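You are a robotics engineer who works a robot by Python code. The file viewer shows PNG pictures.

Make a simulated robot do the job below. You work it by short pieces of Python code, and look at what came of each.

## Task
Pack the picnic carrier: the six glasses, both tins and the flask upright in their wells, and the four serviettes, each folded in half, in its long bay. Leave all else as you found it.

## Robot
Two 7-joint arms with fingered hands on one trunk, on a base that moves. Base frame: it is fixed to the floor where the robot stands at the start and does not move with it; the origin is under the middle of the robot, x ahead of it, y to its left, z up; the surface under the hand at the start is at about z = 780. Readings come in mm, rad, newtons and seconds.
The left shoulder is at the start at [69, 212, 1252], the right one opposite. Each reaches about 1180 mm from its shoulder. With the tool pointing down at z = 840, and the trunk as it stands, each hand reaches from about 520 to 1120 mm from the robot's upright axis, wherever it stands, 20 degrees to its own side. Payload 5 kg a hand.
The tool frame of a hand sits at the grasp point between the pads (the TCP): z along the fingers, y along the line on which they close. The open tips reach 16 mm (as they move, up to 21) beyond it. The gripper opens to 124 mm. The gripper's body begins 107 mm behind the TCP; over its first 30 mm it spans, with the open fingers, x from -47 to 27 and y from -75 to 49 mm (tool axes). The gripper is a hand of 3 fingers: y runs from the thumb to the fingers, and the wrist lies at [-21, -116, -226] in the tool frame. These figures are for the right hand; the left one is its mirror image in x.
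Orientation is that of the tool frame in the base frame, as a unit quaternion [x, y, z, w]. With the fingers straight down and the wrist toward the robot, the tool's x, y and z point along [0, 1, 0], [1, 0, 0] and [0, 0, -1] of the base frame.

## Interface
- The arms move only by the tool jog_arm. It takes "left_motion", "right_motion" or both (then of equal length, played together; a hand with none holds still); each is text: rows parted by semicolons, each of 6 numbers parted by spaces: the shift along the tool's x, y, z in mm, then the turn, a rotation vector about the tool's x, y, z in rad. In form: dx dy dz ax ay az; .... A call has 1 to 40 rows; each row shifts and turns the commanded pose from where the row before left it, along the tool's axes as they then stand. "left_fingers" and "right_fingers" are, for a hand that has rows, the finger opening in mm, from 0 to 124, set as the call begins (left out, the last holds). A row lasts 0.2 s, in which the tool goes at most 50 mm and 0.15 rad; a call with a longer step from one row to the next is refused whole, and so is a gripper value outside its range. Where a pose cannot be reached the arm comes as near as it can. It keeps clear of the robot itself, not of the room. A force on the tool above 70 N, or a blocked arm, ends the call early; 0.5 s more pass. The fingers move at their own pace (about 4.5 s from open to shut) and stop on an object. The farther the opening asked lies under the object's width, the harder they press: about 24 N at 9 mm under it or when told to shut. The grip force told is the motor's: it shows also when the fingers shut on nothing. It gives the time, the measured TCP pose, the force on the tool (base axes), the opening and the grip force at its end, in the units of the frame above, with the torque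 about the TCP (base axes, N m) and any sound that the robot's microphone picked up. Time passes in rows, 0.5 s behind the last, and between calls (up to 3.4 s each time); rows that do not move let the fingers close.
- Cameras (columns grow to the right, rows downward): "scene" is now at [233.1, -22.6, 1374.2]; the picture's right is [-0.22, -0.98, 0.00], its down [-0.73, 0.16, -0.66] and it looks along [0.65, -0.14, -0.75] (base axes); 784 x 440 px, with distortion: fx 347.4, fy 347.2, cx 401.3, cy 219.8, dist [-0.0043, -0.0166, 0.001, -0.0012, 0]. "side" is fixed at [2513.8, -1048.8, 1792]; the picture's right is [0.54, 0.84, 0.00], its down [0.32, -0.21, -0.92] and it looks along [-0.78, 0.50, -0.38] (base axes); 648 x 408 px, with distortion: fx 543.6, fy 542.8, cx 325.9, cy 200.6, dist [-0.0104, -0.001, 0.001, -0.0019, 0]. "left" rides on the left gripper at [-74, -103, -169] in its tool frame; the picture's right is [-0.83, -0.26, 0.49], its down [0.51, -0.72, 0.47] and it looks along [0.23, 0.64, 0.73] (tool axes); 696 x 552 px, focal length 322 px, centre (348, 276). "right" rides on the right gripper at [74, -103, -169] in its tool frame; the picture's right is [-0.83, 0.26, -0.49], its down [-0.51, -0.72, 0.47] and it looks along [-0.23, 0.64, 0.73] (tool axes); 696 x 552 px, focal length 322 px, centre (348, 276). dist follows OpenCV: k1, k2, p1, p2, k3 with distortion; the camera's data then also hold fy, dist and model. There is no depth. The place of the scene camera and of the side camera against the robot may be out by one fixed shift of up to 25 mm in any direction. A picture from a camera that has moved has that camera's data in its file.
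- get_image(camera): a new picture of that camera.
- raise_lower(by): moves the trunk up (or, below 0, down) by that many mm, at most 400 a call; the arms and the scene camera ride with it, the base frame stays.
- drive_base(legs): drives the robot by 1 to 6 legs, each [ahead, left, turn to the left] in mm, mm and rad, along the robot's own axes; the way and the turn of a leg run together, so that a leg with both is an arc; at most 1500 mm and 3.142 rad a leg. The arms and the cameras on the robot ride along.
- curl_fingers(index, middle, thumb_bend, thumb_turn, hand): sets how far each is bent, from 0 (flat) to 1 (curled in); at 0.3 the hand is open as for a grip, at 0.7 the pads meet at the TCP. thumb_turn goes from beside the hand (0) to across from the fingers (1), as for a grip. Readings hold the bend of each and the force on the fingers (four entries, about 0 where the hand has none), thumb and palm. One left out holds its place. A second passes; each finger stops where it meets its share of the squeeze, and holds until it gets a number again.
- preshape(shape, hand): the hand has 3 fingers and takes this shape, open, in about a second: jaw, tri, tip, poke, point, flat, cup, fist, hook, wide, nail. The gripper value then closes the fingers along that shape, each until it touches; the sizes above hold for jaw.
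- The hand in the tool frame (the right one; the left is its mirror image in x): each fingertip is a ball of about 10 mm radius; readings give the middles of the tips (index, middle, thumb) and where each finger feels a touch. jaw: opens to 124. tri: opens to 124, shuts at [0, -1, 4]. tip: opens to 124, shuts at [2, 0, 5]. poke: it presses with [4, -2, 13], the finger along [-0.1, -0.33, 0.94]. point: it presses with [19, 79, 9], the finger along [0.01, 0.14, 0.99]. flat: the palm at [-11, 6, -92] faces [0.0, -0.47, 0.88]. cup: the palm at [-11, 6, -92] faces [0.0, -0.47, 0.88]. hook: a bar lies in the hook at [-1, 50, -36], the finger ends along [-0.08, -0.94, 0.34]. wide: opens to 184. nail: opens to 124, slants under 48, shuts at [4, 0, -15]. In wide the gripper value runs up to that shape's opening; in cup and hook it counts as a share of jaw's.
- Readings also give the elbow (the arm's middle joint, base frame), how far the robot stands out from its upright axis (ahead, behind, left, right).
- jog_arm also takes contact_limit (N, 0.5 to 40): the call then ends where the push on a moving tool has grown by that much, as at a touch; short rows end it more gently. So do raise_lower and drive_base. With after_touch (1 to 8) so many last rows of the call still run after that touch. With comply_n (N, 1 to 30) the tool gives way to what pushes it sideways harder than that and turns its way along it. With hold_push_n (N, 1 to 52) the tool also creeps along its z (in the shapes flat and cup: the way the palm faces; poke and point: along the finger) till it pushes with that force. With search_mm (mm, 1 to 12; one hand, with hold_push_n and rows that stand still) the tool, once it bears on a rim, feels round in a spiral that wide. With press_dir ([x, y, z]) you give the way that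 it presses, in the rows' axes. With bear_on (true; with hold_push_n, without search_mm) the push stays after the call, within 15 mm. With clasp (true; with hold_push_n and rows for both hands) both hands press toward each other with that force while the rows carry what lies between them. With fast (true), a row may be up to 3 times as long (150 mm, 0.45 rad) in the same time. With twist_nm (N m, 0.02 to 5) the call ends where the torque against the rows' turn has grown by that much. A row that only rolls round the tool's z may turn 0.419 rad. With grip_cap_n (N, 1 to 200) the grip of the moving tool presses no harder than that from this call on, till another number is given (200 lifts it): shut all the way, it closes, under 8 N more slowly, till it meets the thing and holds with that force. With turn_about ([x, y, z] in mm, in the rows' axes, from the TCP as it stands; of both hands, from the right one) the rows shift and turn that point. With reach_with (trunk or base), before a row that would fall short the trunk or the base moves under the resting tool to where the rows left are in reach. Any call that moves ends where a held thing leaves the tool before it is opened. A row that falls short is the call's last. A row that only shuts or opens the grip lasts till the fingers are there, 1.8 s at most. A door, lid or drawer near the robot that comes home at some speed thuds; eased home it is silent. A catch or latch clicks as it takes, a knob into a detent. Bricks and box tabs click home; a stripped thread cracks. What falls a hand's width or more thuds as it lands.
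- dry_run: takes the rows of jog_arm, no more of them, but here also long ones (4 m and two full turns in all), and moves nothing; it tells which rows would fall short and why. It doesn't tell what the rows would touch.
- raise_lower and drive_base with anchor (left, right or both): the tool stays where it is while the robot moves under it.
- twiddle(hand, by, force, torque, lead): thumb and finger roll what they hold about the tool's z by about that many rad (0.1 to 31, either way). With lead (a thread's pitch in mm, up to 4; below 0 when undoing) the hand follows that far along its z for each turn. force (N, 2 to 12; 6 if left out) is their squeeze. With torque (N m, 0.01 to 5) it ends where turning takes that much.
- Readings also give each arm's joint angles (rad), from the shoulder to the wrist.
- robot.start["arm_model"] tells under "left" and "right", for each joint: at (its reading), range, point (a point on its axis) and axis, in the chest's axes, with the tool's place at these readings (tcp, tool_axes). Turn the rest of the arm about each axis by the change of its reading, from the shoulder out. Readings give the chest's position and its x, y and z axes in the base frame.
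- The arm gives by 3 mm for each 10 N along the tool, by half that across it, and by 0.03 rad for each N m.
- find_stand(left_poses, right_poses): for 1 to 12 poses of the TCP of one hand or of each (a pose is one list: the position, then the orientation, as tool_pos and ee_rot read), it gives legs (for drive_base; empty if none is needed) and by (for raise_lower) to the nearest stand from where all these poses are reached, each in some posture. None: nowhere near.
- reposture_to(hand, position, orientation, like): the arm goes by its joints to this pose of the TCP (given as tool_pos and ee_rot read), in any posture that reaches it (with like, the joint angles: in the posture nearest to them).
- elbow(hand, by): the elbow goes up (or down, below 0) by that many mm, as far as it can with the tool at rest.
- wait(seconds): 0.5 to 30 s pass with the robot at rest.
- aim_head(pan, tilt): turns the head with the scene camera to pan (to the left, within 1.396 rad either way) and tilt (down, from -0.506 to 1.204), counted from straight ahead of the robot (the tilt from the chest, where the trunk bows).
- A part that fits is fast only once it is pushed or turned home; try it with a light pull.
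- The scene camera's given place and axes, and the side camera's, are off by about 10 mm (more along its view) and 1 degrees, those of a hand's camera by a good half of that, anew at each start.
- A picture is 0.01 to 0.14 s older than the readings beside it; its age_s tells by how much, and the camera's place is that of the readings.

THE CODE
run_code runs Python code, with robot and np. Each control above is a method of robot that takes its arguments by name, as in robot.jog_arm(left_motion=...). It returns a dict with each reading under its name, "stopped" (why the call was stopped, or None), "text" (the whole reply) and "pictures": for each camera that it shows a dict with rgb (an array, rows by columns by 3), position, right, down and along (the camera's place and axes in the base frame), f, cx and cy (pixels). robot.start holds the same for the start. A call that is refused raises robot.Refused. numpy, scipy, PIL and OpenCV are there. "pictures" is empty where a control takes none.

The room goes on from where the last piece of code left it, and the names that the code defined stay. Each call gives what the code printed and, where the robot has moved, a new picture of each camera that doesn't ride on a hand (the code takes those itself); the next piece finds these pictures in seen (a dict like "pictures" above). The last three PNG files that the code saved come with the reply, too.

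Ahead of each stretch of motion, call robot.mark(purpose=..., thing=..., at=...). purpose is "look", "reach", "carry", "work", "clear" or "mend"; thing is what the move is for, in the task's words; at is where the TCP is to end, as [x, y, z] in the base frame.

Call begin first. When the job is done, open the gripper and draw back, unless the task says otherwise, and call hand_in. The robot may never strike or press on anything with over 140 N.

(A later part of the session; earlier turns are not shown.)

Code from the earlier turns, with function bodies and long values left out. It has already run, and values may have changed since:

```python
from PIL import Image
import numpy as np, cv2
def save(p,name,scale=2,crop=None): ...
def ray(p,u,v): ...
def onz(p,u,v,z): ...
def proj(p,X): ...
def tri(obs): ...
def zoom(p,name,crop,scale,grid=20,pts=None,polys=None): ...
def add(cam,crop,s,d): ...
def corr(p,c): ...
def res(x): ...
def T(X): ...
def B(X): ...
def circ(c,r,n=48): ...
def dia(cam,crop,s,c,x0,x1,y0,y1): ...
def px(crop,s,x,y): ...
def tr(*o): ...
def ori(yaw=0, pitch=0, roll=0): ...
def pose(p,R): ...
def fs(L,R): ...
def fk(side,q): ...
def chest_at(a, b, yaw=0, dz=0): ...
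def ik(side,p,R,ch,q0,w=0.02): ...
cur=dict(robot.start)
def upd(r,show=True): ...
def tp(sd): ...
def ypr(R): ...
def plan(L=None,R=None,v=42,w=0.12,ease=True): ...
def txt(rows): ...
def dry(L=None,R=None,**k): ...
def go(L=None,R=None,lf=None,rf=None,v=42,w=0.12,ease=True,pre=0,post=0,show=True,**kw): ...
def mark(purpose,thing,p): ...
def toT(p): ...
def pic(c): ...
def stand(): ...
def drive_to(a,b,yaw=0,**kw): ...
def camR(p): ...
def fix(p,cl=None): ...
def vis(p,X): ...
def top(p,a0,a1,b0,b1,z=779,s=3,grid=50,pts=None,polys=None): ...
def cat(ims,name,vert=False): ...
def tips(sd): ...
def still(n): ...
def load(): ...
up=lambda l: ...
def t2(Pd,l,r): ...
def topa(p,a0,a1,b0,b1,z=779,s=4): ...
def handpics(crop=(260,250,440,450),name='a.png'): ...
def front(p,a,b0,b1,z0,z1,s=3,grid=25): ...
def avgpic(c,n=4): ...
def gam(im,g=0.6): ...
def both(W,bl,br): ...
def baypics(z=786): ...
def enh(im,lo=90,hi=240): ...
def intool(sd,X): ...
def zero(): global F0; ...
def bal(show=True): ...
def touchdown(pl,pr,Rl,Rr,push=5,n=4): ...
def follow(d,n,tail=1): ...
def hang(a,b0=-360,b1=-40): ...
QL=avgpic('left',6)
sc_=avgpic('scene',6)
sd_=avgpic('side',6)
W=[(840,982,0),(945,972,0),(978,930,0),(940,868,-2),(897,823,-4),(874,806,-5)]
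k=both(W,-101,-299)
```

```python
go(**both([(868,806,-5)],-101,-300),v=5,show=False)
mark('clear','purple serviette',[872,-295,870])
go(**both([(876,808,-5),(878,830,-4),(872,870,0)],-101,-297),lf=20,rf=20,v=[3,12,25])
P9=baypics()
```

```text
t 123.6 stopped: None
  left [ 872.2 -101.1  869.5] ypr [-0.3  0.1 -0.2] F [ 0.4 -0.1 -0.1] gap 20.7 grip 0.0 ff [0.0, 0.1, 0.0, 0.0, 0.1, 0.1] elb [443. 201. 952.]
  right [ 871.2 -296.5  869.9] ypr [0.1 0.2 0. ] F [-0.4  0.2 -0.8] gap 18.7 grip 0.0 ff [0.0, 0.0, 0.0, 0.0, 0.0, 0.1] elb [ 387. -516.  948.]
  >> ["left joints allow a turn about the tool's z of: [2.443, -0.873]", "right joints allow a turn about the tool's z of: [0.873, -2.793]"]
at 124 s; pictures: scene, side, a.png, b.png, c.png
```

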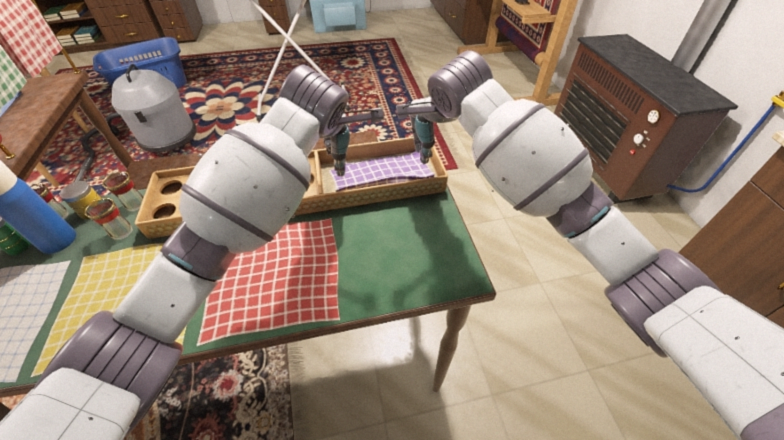

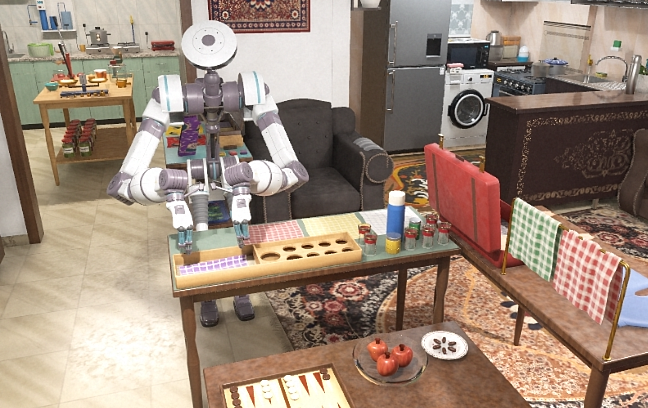

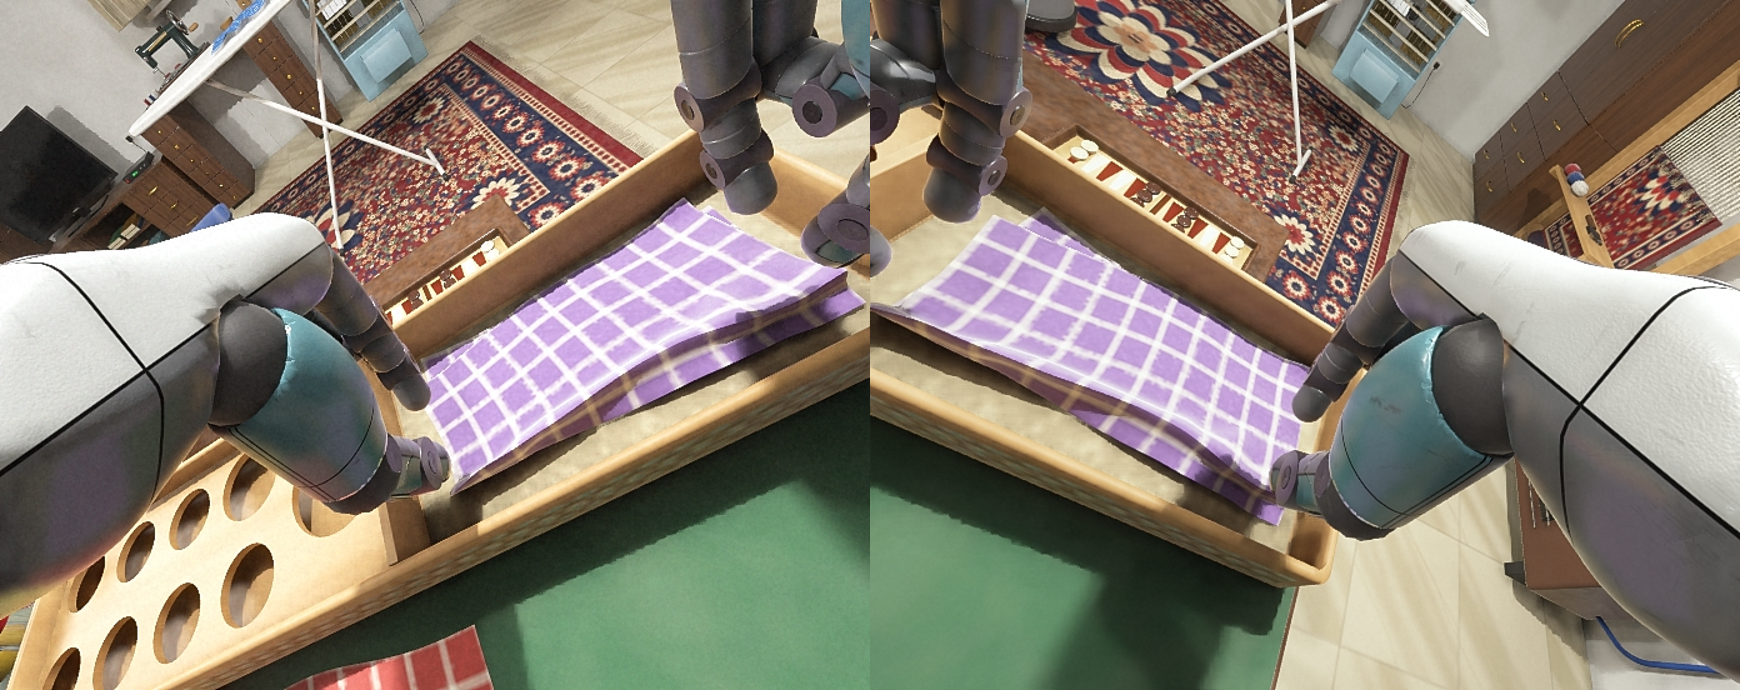

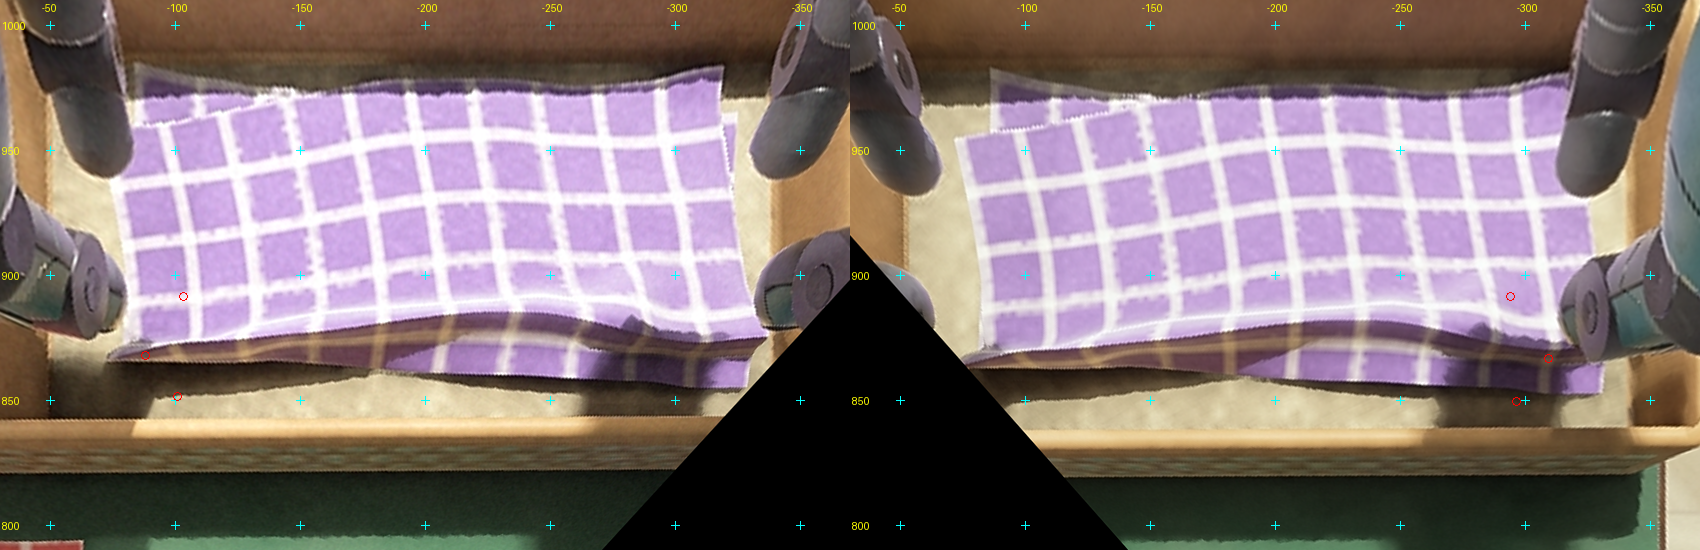

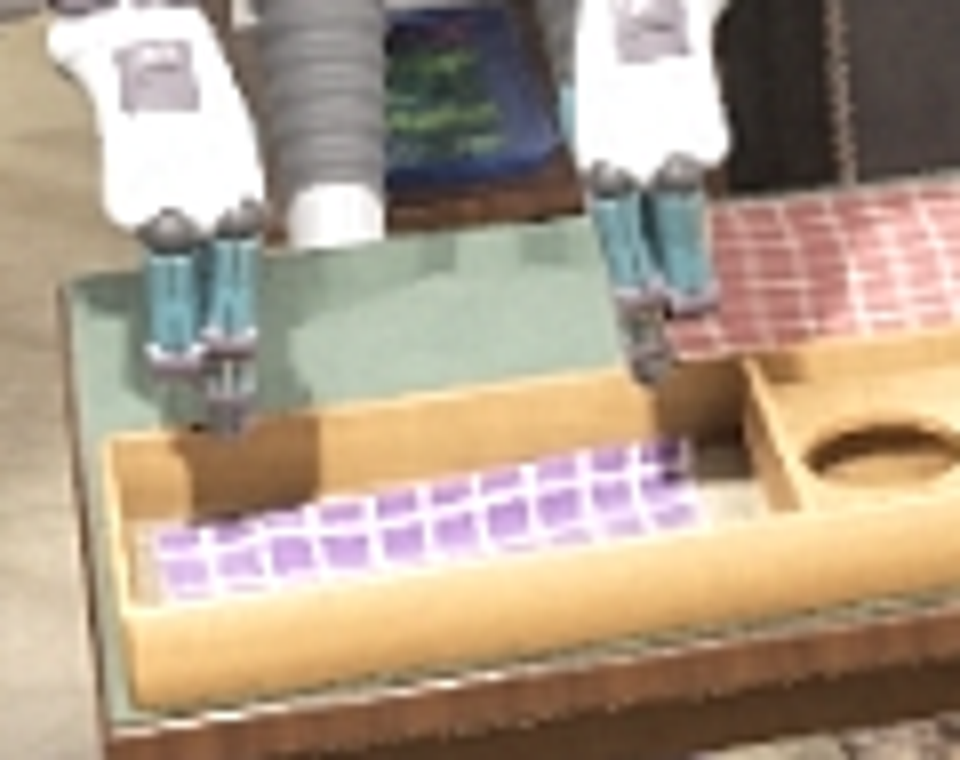

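```python
QL=avgpic('left',6); QR=avgpic('right',6)
gam(Image.fromarray(QL['rgb']).crop((520,130,696,280)).resize((1232,1050),Image.BICUBIC),0.9).save('a.png')
gam(Image.fromarray(QR['rgb']).crop((0,140,176,290)).resize((1232,1050),Image.BICUBIC),0.9).save('b.png')
PP={'left':QL,'right':QR}
print(t2(PP,(847/1.25,268/1.25),((1290-870)/1.25,492/1.25)))
```

```text
(array([ 865.5, -322. ,  811.2]), [array([-0.9, -0.6]), array([-0.2,  0.7])])
at 124 s; pictures: a.png, b.png
```

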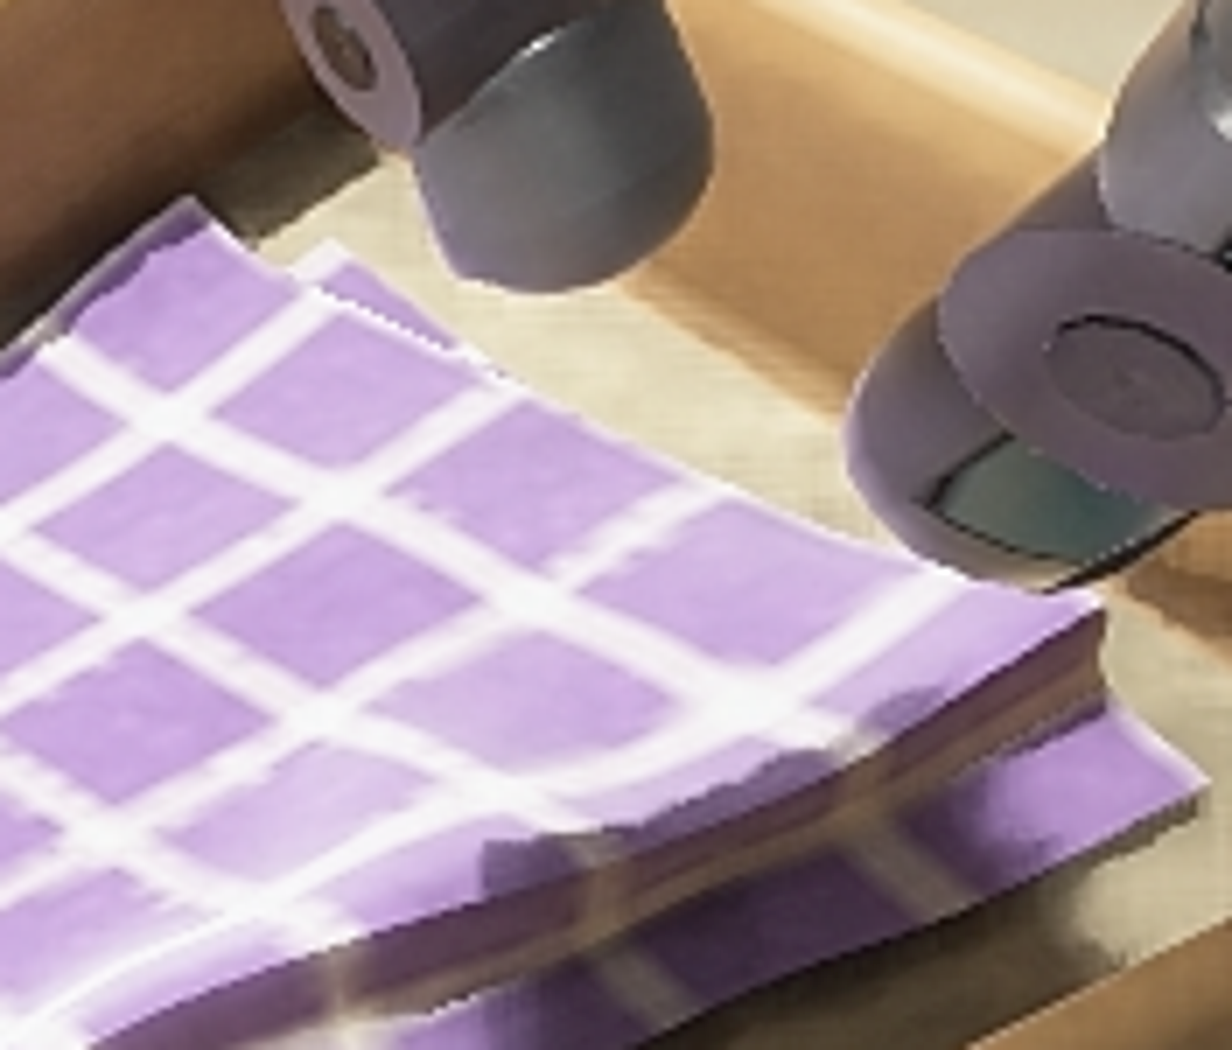

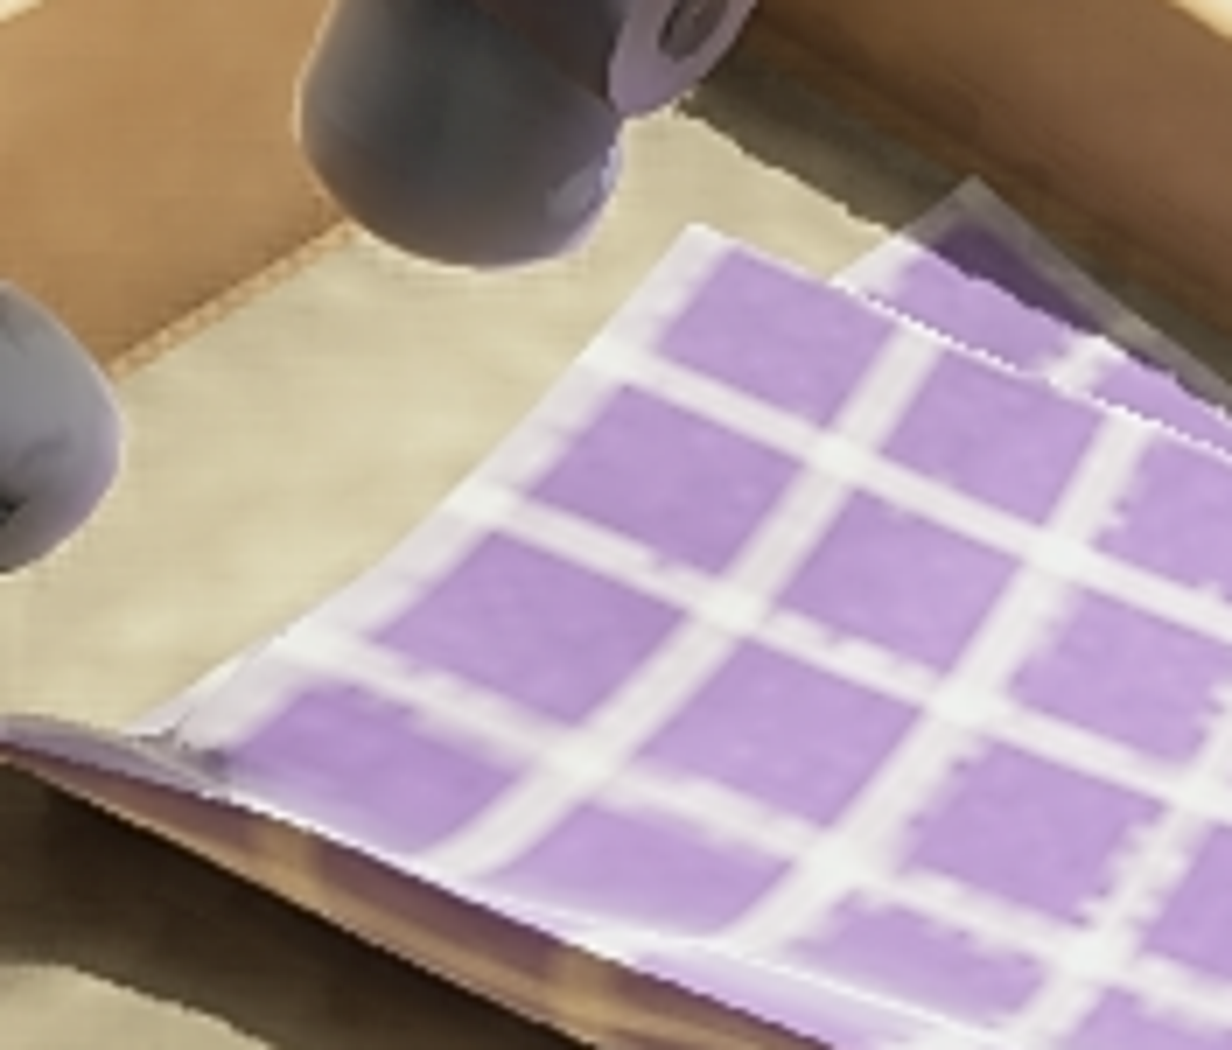

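```python
print(tp('left'), tp('right'))
```

```text
(array([ 872.17 , -101.055,  869.5  ]), array([[ 0.005,  1.   ,  0.002],
       [ 1.   , -0.005, -0.004],
       [-0.004,  0.002, -1.   ]])) (array([ 871.191, -296.508,  869.9  ]), array([[-0.001,  1.   ,  0.003],
       [ 1.   ,  0.001,  0.   ],
       [ 0.   ,  0.003, -1.   ]]))
at 124 s; pictures: none, as the robot has not moved
```

```python
Q=baypics()
sc=pic('scene'); 
cat([Image.fromarray(Q[c]['rgb']).resize((696,552)) for c in ['left','right']]+[Image.fromarray(sc['rgb']).resize((984,552))],'a.png')
```

```text
at 124 s; pictures: b.png, c.png
```

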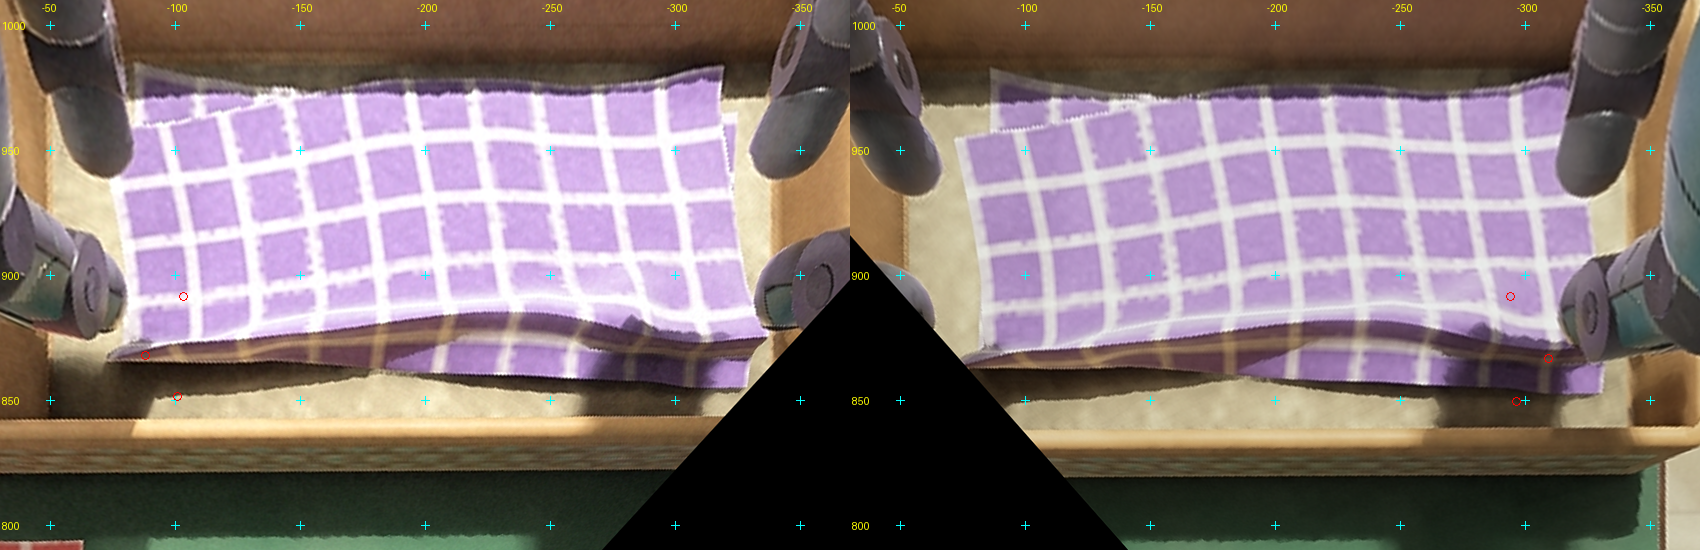

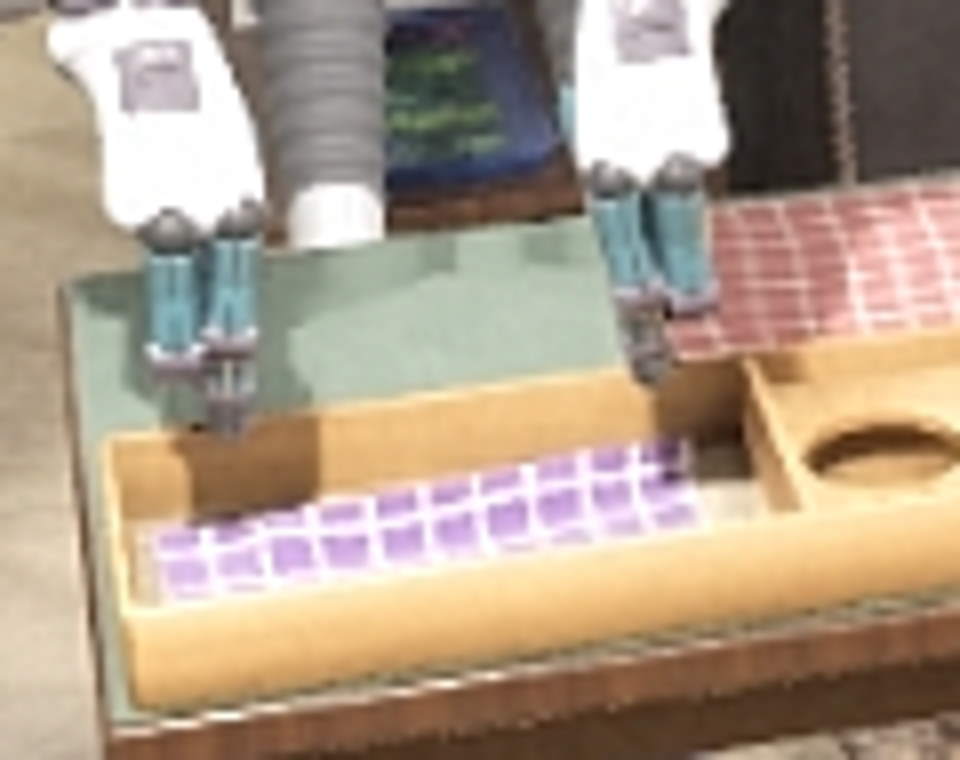

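```python
cat([Image.fromarray(Q[c]['rgb']).resize((870,690)) for c in ['left','right']],'d.png')
Image.fromarray(sc['rgb']).resize((1568,880),Image.BICUBIC).save('e.png')
print(tips('left'),tips('right'))
```

```text
[[ 891.569 -103.463  864.848]
 [ 867.818  -88.007  926.24 ]
 [ 851.378 -100.975  865.659]] [[ 891.405 -294.385  864.157]
 [ 866.645 -309.534  926.583]
 [ 849.501 -296.529  866.239]]
at 124 s; pictures: d.png, e.png
```

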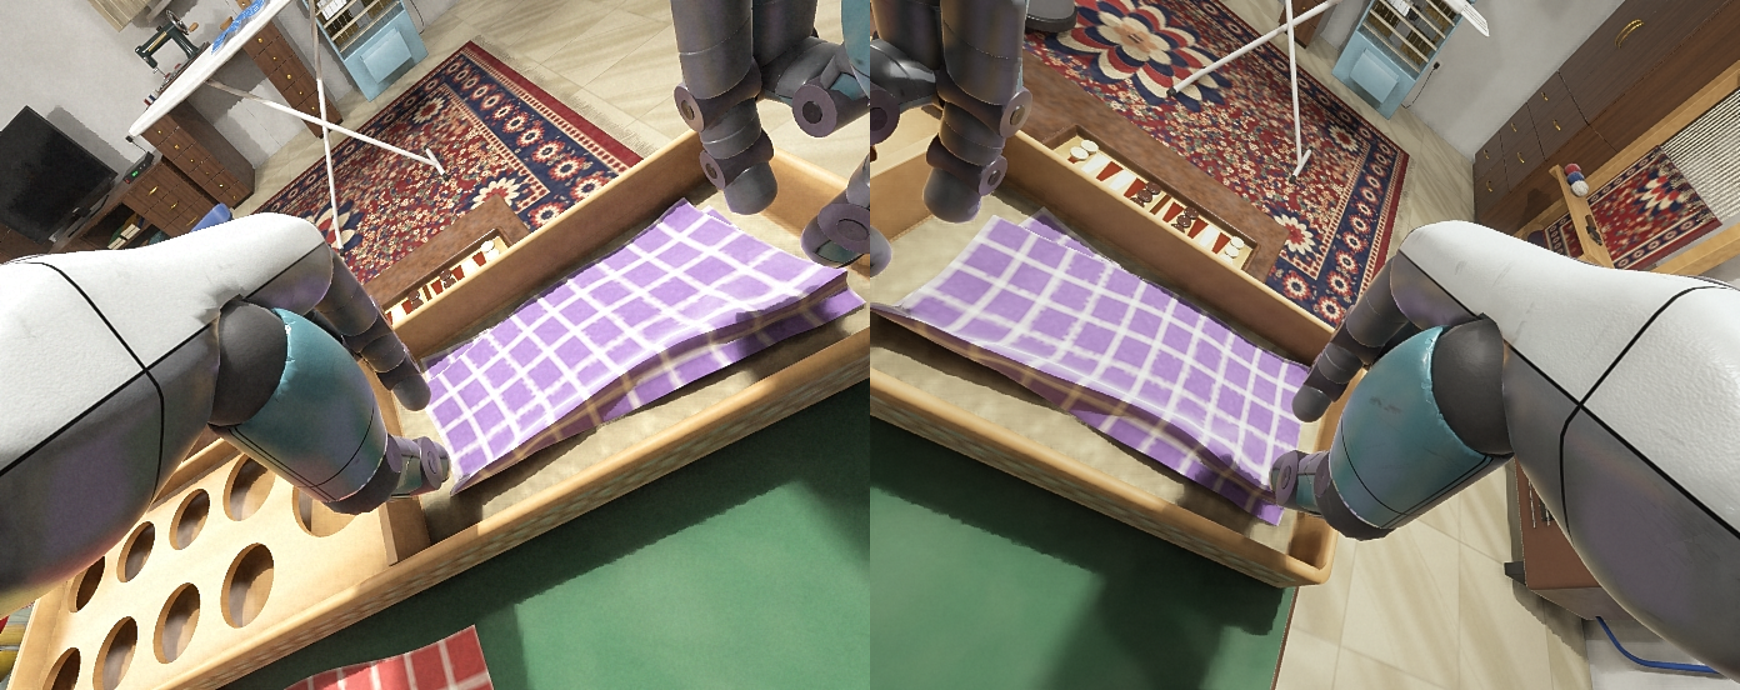

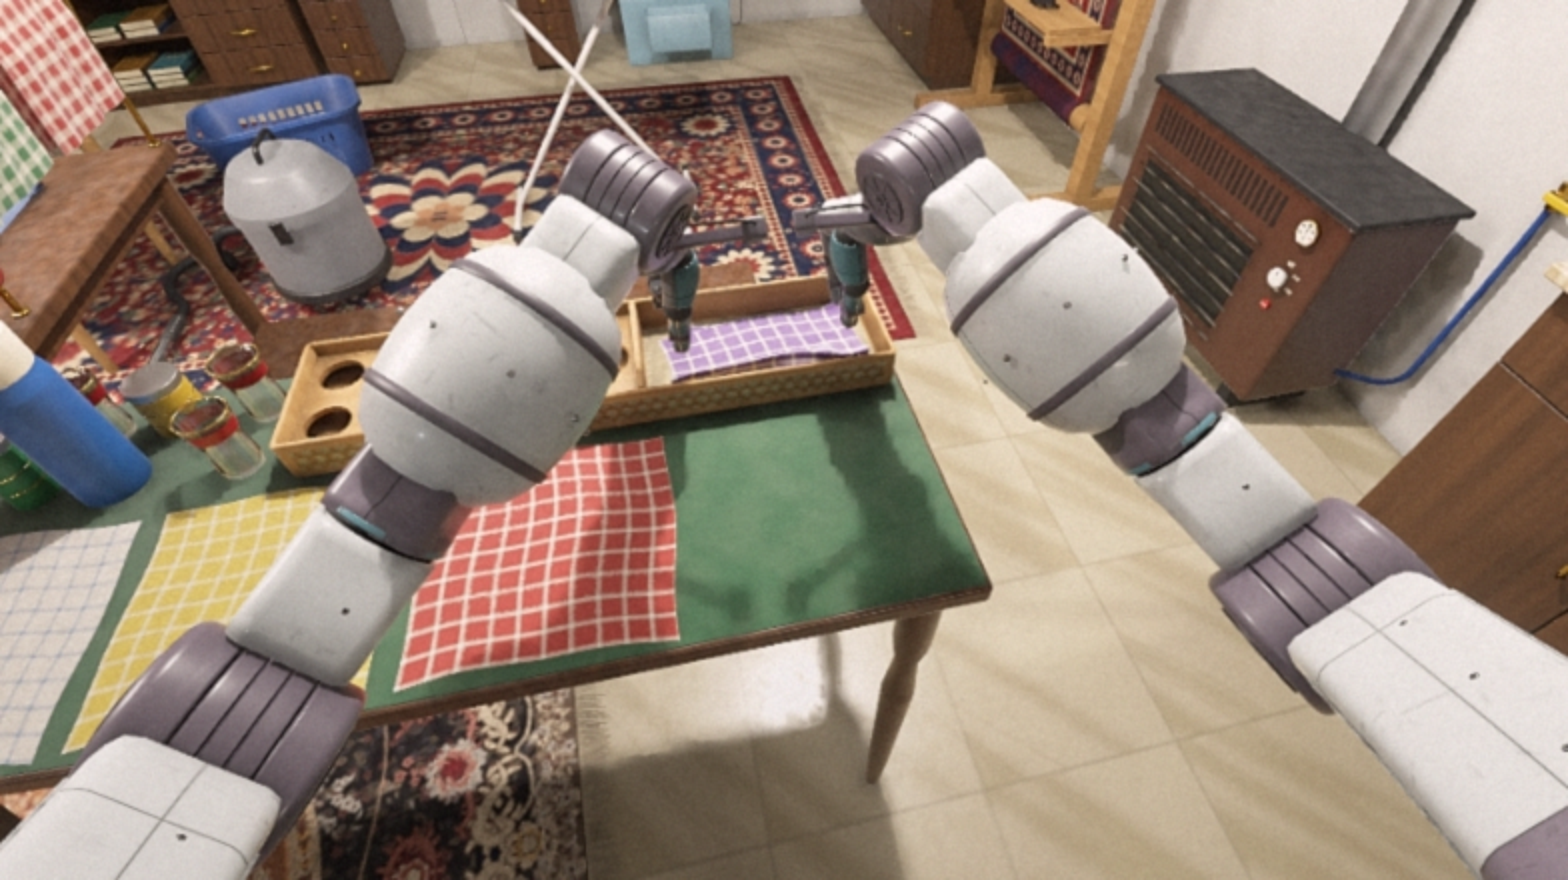

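```python
mark('work','purple serviette',[862,-103,804])
r=go(**both([(888,840,-5),(889,814,-10)],-105,-296),lf=5,rf=5,v=20,show=False); print(r['stopped'])
zero()
r=go(**both([(876,806,-12),(861,803.5,-13)],-105,-296),v=8,contact_limit=4); bal()
Q=handpics(crop=None)
```

```text
None
t 126.8 stopped: None
  left [ 860.5 -104.9  804.2] ypr [  0.1 -12.9   0. ] F [ 1.2 -0.5  1.8] gap 6.2 grip 0.0 ff [0.9, 0.1, 0.0, 0.0, 0.1, 0.0] elb [450. 174. 955.]
  right [ 860.9 -296.   803.7] ypr [ -0.  -12.9  -0. ] F [0.4 0.  0.1] gap 5.9 grip 0.1 ff [0.0, 0.0, 0.0, 0.0, 0.0, 0.1] elb [ 404. -493.  951.]
  >> ['left_touch: [[-6.9, 14.4, 16.6], -, -]', "left joints allow a turn about the tool's z of: [1.745, -0.698]", "right joints allow a turn about the tool's z of: [0.698, -1.745]"]
left push 1.5 acts at y -36.3 Fy 0.9 [[-3.4, 12.0, 5.2], [1.0, -13.5, 4.4]]
right push 1.1 acts at y -172.2 Fy 0.7 [[2.7, 12.1, 5.3], [-0.2, -14.1, 3.0]]
at 127 s; pictures: scene, side, a.png
```

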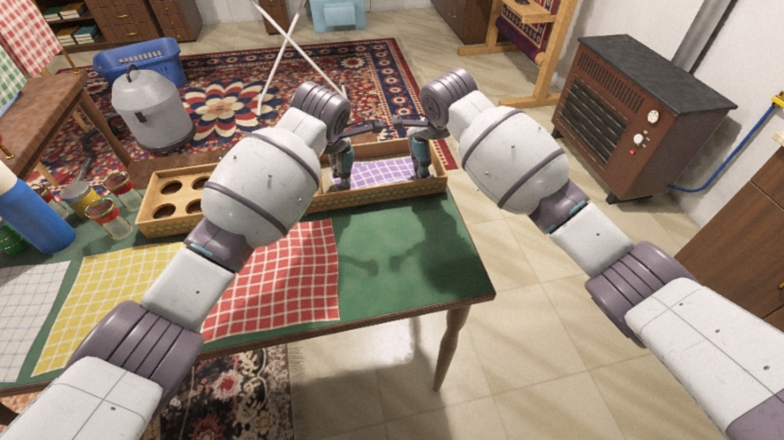

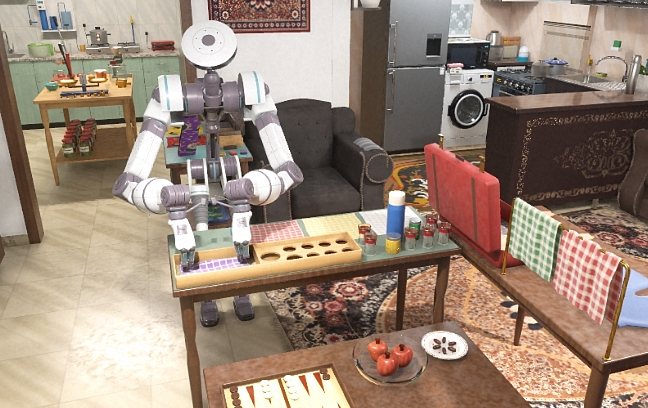

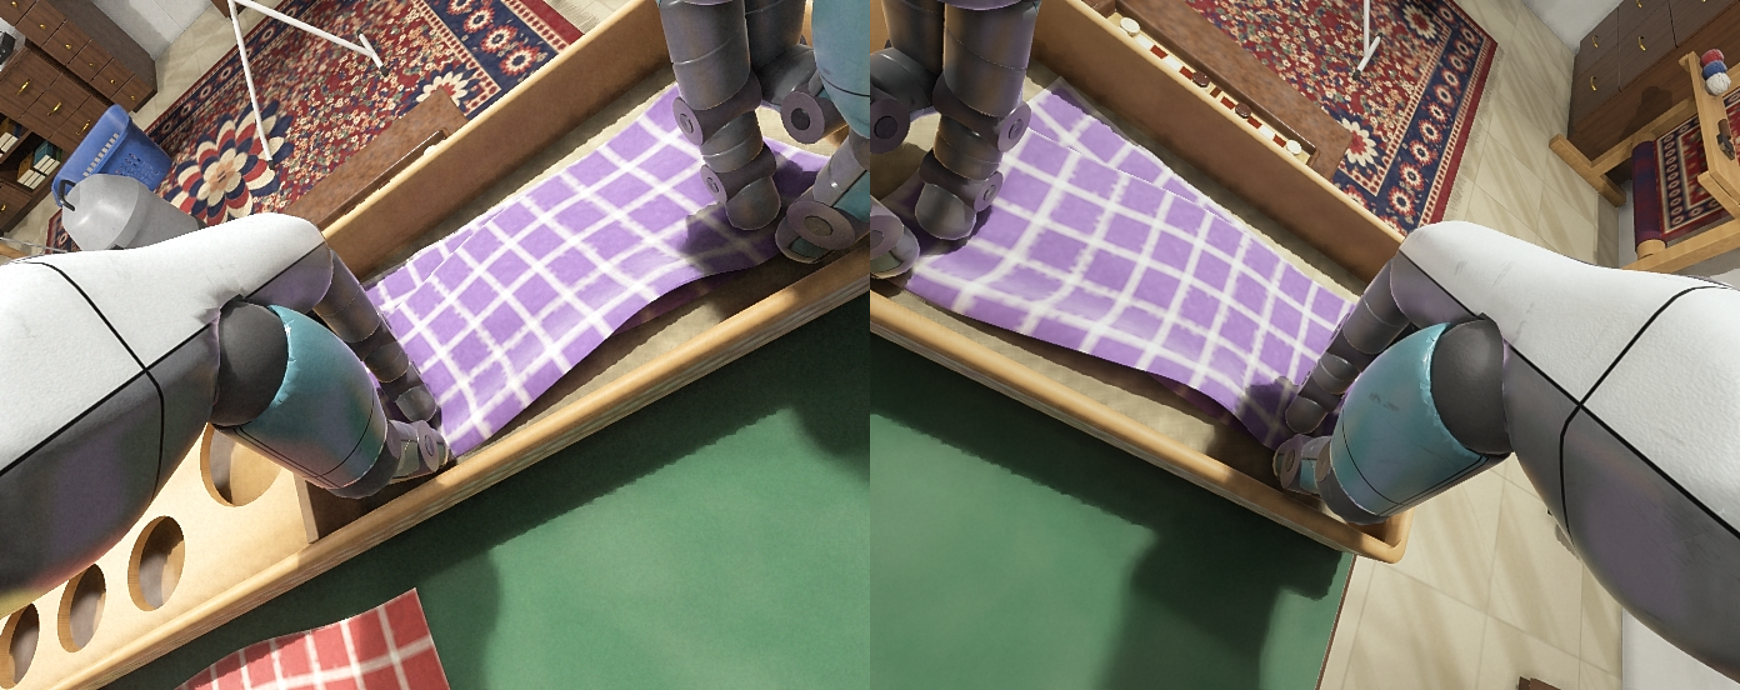

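```python
cat([top(fix(Q[c]),790,1010,-370,-30,z=787,s=2.5,pts=tips(c)) for c in ['left','right']],'b.png')
s6=avgpic('side',3); sc=avgpic('scene',3)
cat([top(fix(s6),790,1010,-370,-30,z=787,s=2.5),top(fix(sc),790,1010,-370,-30,z=787,s=2.5)],'c.png')
```

```text
at 127 s; pictures: b.png, c.png
```

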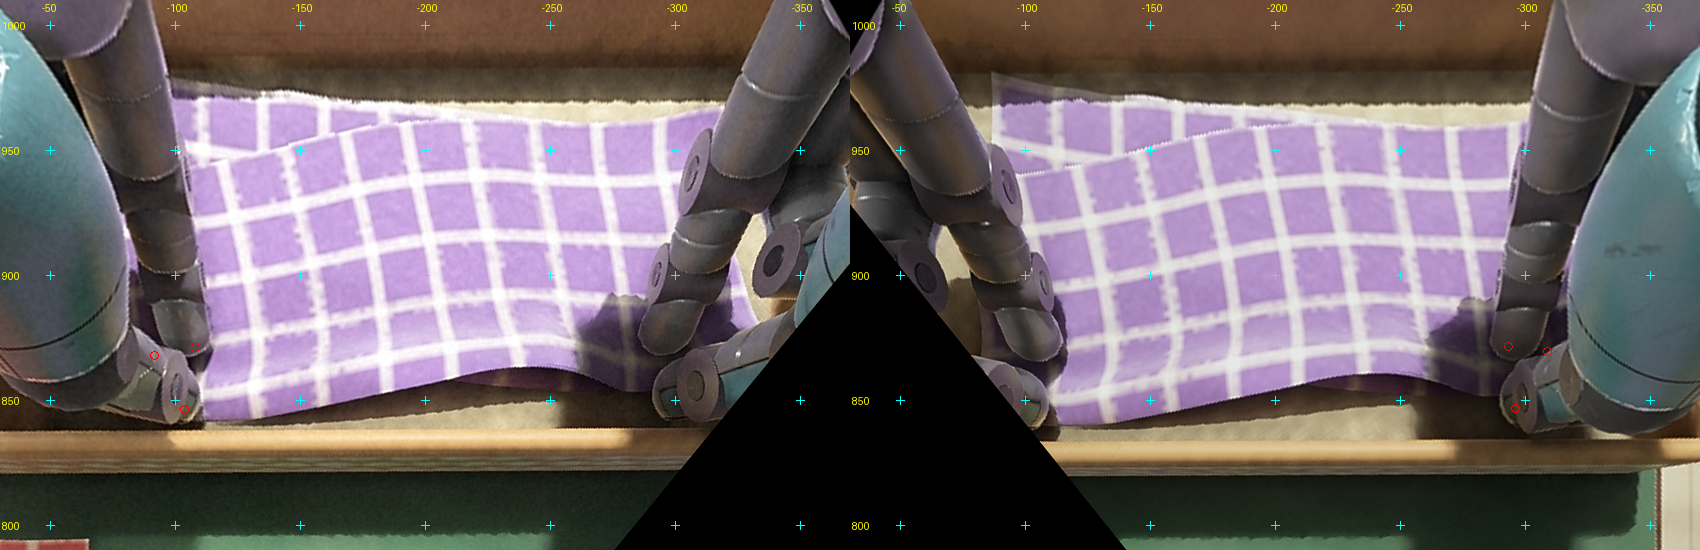

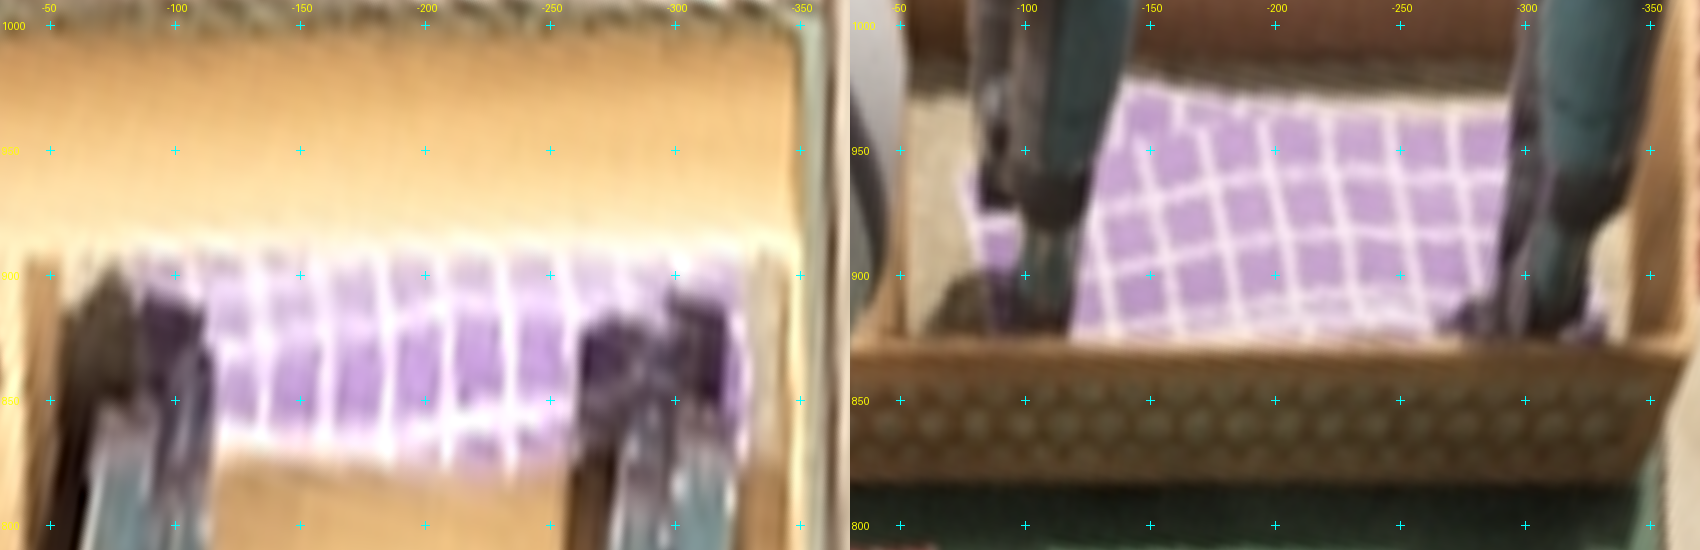

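```python
mark('clear','purple serviette',[880,-100,850])
r=go(L=[([864,-105,815],ori(0,-11)),([880,-100,850],ori(0,-4))],R=[([864,-296,815],ori(0,-11)),([870,-296,852],ori(0,-4))],v=16)
Q=handpics(crop=None)
cat([top(fix(Q[c]),790,1010,-370,-30,z=787,s=2.5,pts=tips(c)) for c in ['left','right']],'b.png')
```

```text
t 128.3 stopped: None
  left [ 880.3 -100.6  849.7] ypr [-0.2 -4.5  0.1] F [ 0.  -0.1 -0.1] gap 5.5 grip 0.2 ff [0.0, 0.0, 0.1, 0.0, 0.0, 0.0] elb [452. 187. 959.]
  right [ 869.9 -296.9  852.4] ypr [-0.  -4.3  0.1] F [-0.   0.1  0. ] gap 5.9 grip 0.0 ff [0.0, 0.0, 0.0, 0.0, 0.0, 0.1] elb [ 395. -509.  951.]
  >> ["left joints allow a turn about the tool's z of: [2.094, -1.047]", "right joints allow a turn about the tool's z of: [0.873, -2.269]"]
at 128 s; pictures: scene, side, a.png, b.png
```

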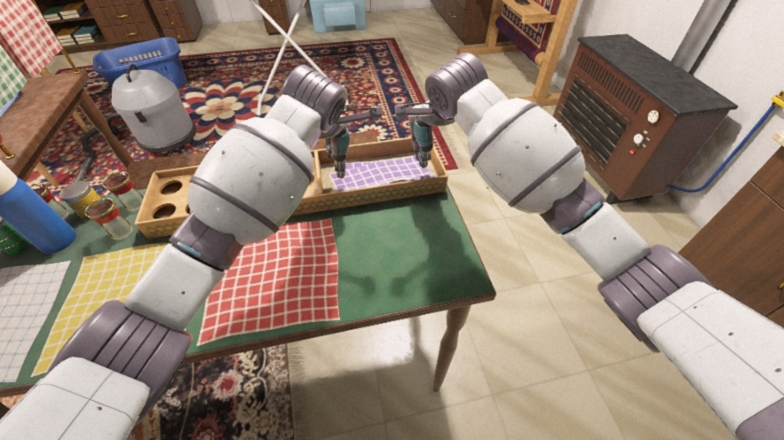

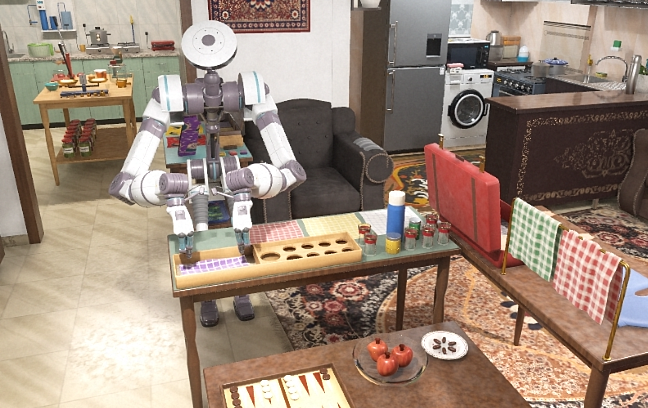

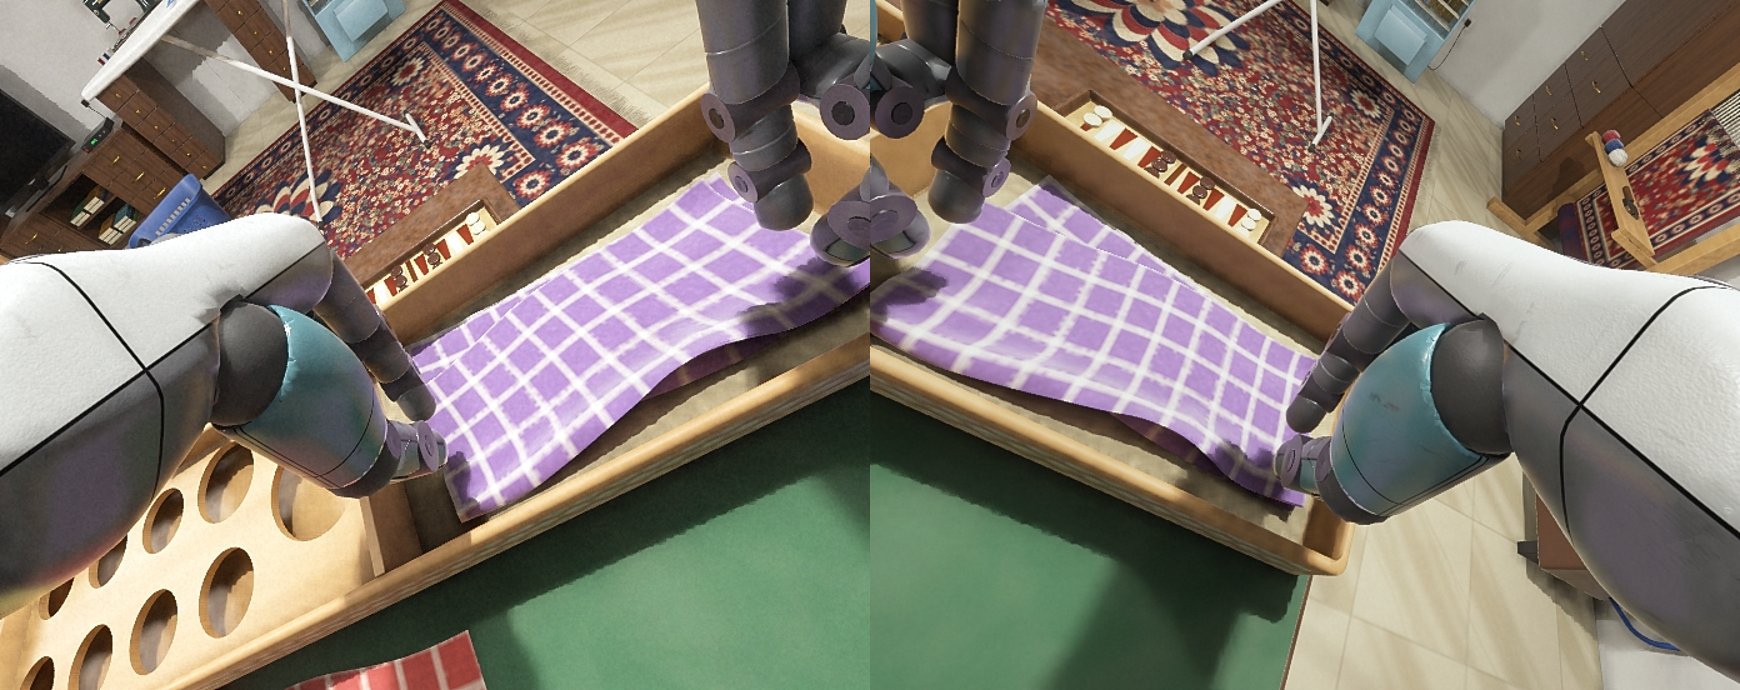

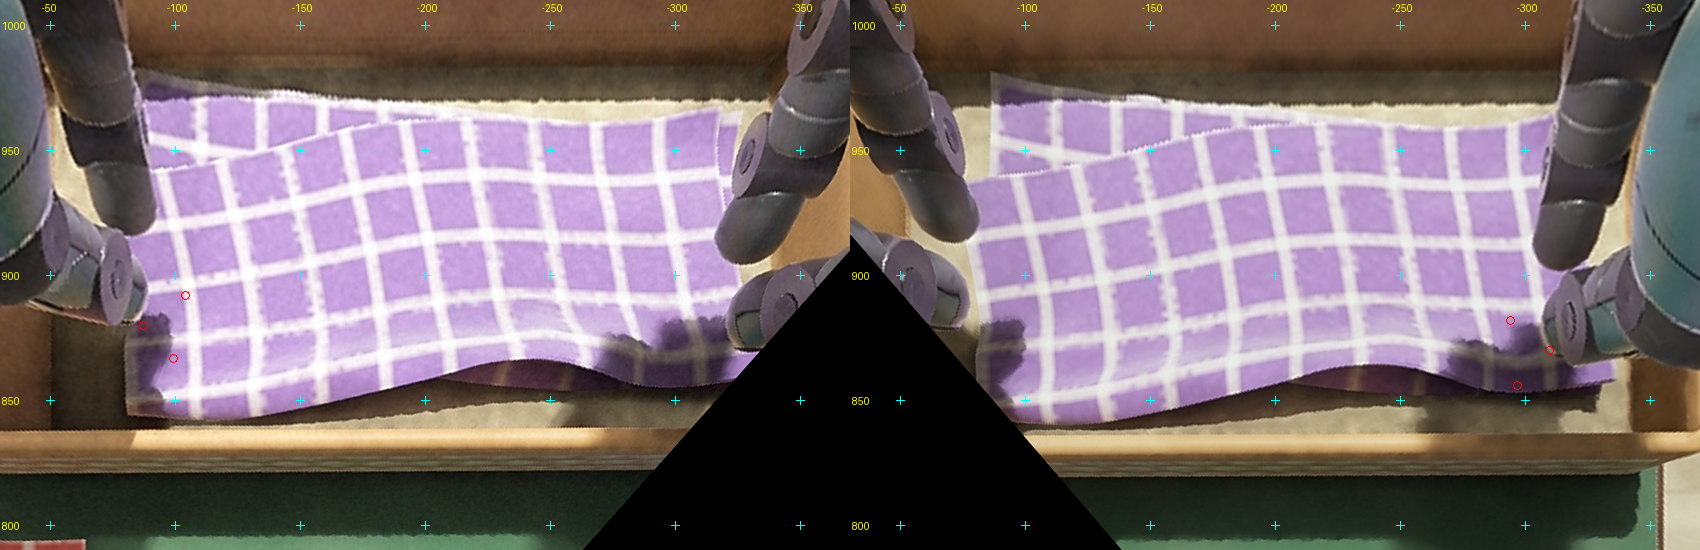

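```python
Rl=ori(0,-7); tl=np.array(cur['left_fingertips'][0],float); print(tl)
pT=np.array([924,-79,806])-Rl@tl; print(pT)
mark('mend','purple serviette',pT)
r=go(L=[(pT+[-6,-4,22],Rl),(pT,Rl)],v=16)
Q=handpics(crop=None)
cat([top(fix(Q[c]),850,1000,-170,-30,z=787,s=5,grid=25,pts=tips('left')) for c in ['left','right']],'b.png')
zoom(fix(Q['right']),'c.png',(0,120,200,280),6,grid=0,pts=tips('left'))
```

```text
[-3.4 12.   5.2]
[912.723 -75.6   812.624]
t 129.8 stopped: None
  left [913.3 -75.5 812.7] ypr [ 0.  -6.9 -0. ] F [-0.3 -0.2  0.1] gap 5.5 grip 0.0 ff [0.0, 0.0, 0.0, 0.1, 0.0, 0.0] elb [459. 182. 970.]
  right [ 869.9 -296.6  851.9] ypr [-0.  -4.3  0.1] F [-0.1 -0.   0.2] gap 5.9 grip 0.2 ff [0.0, 0.0, 0.0, 0.1, 0.0, 0.0] elb [ 395. -508.  952.]
  >> ["left joints allow a turn about the tool's z of: [1.571, -1.571]"]
Traceback (most recent call last):
  File "code66", line 8, in <module>
    zoom(fix(Q['right']),'c.png',(0,120,200,280),6,grid=0,pts=tips('left'))
    ~~~~^^^^^^^^^^^^^^^^^^^^^^^^^^^^^^^^^^^^^^^^^^^^^^^^^^^^^^^^^^^^^^^^^^^
  File "code2", line 44, in zoom
    for u,v in pts:
        ^^^
ValueError: too many values to unpack (expected 2)
at 130 s; pictures: scene, side, a.png, b.png
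```

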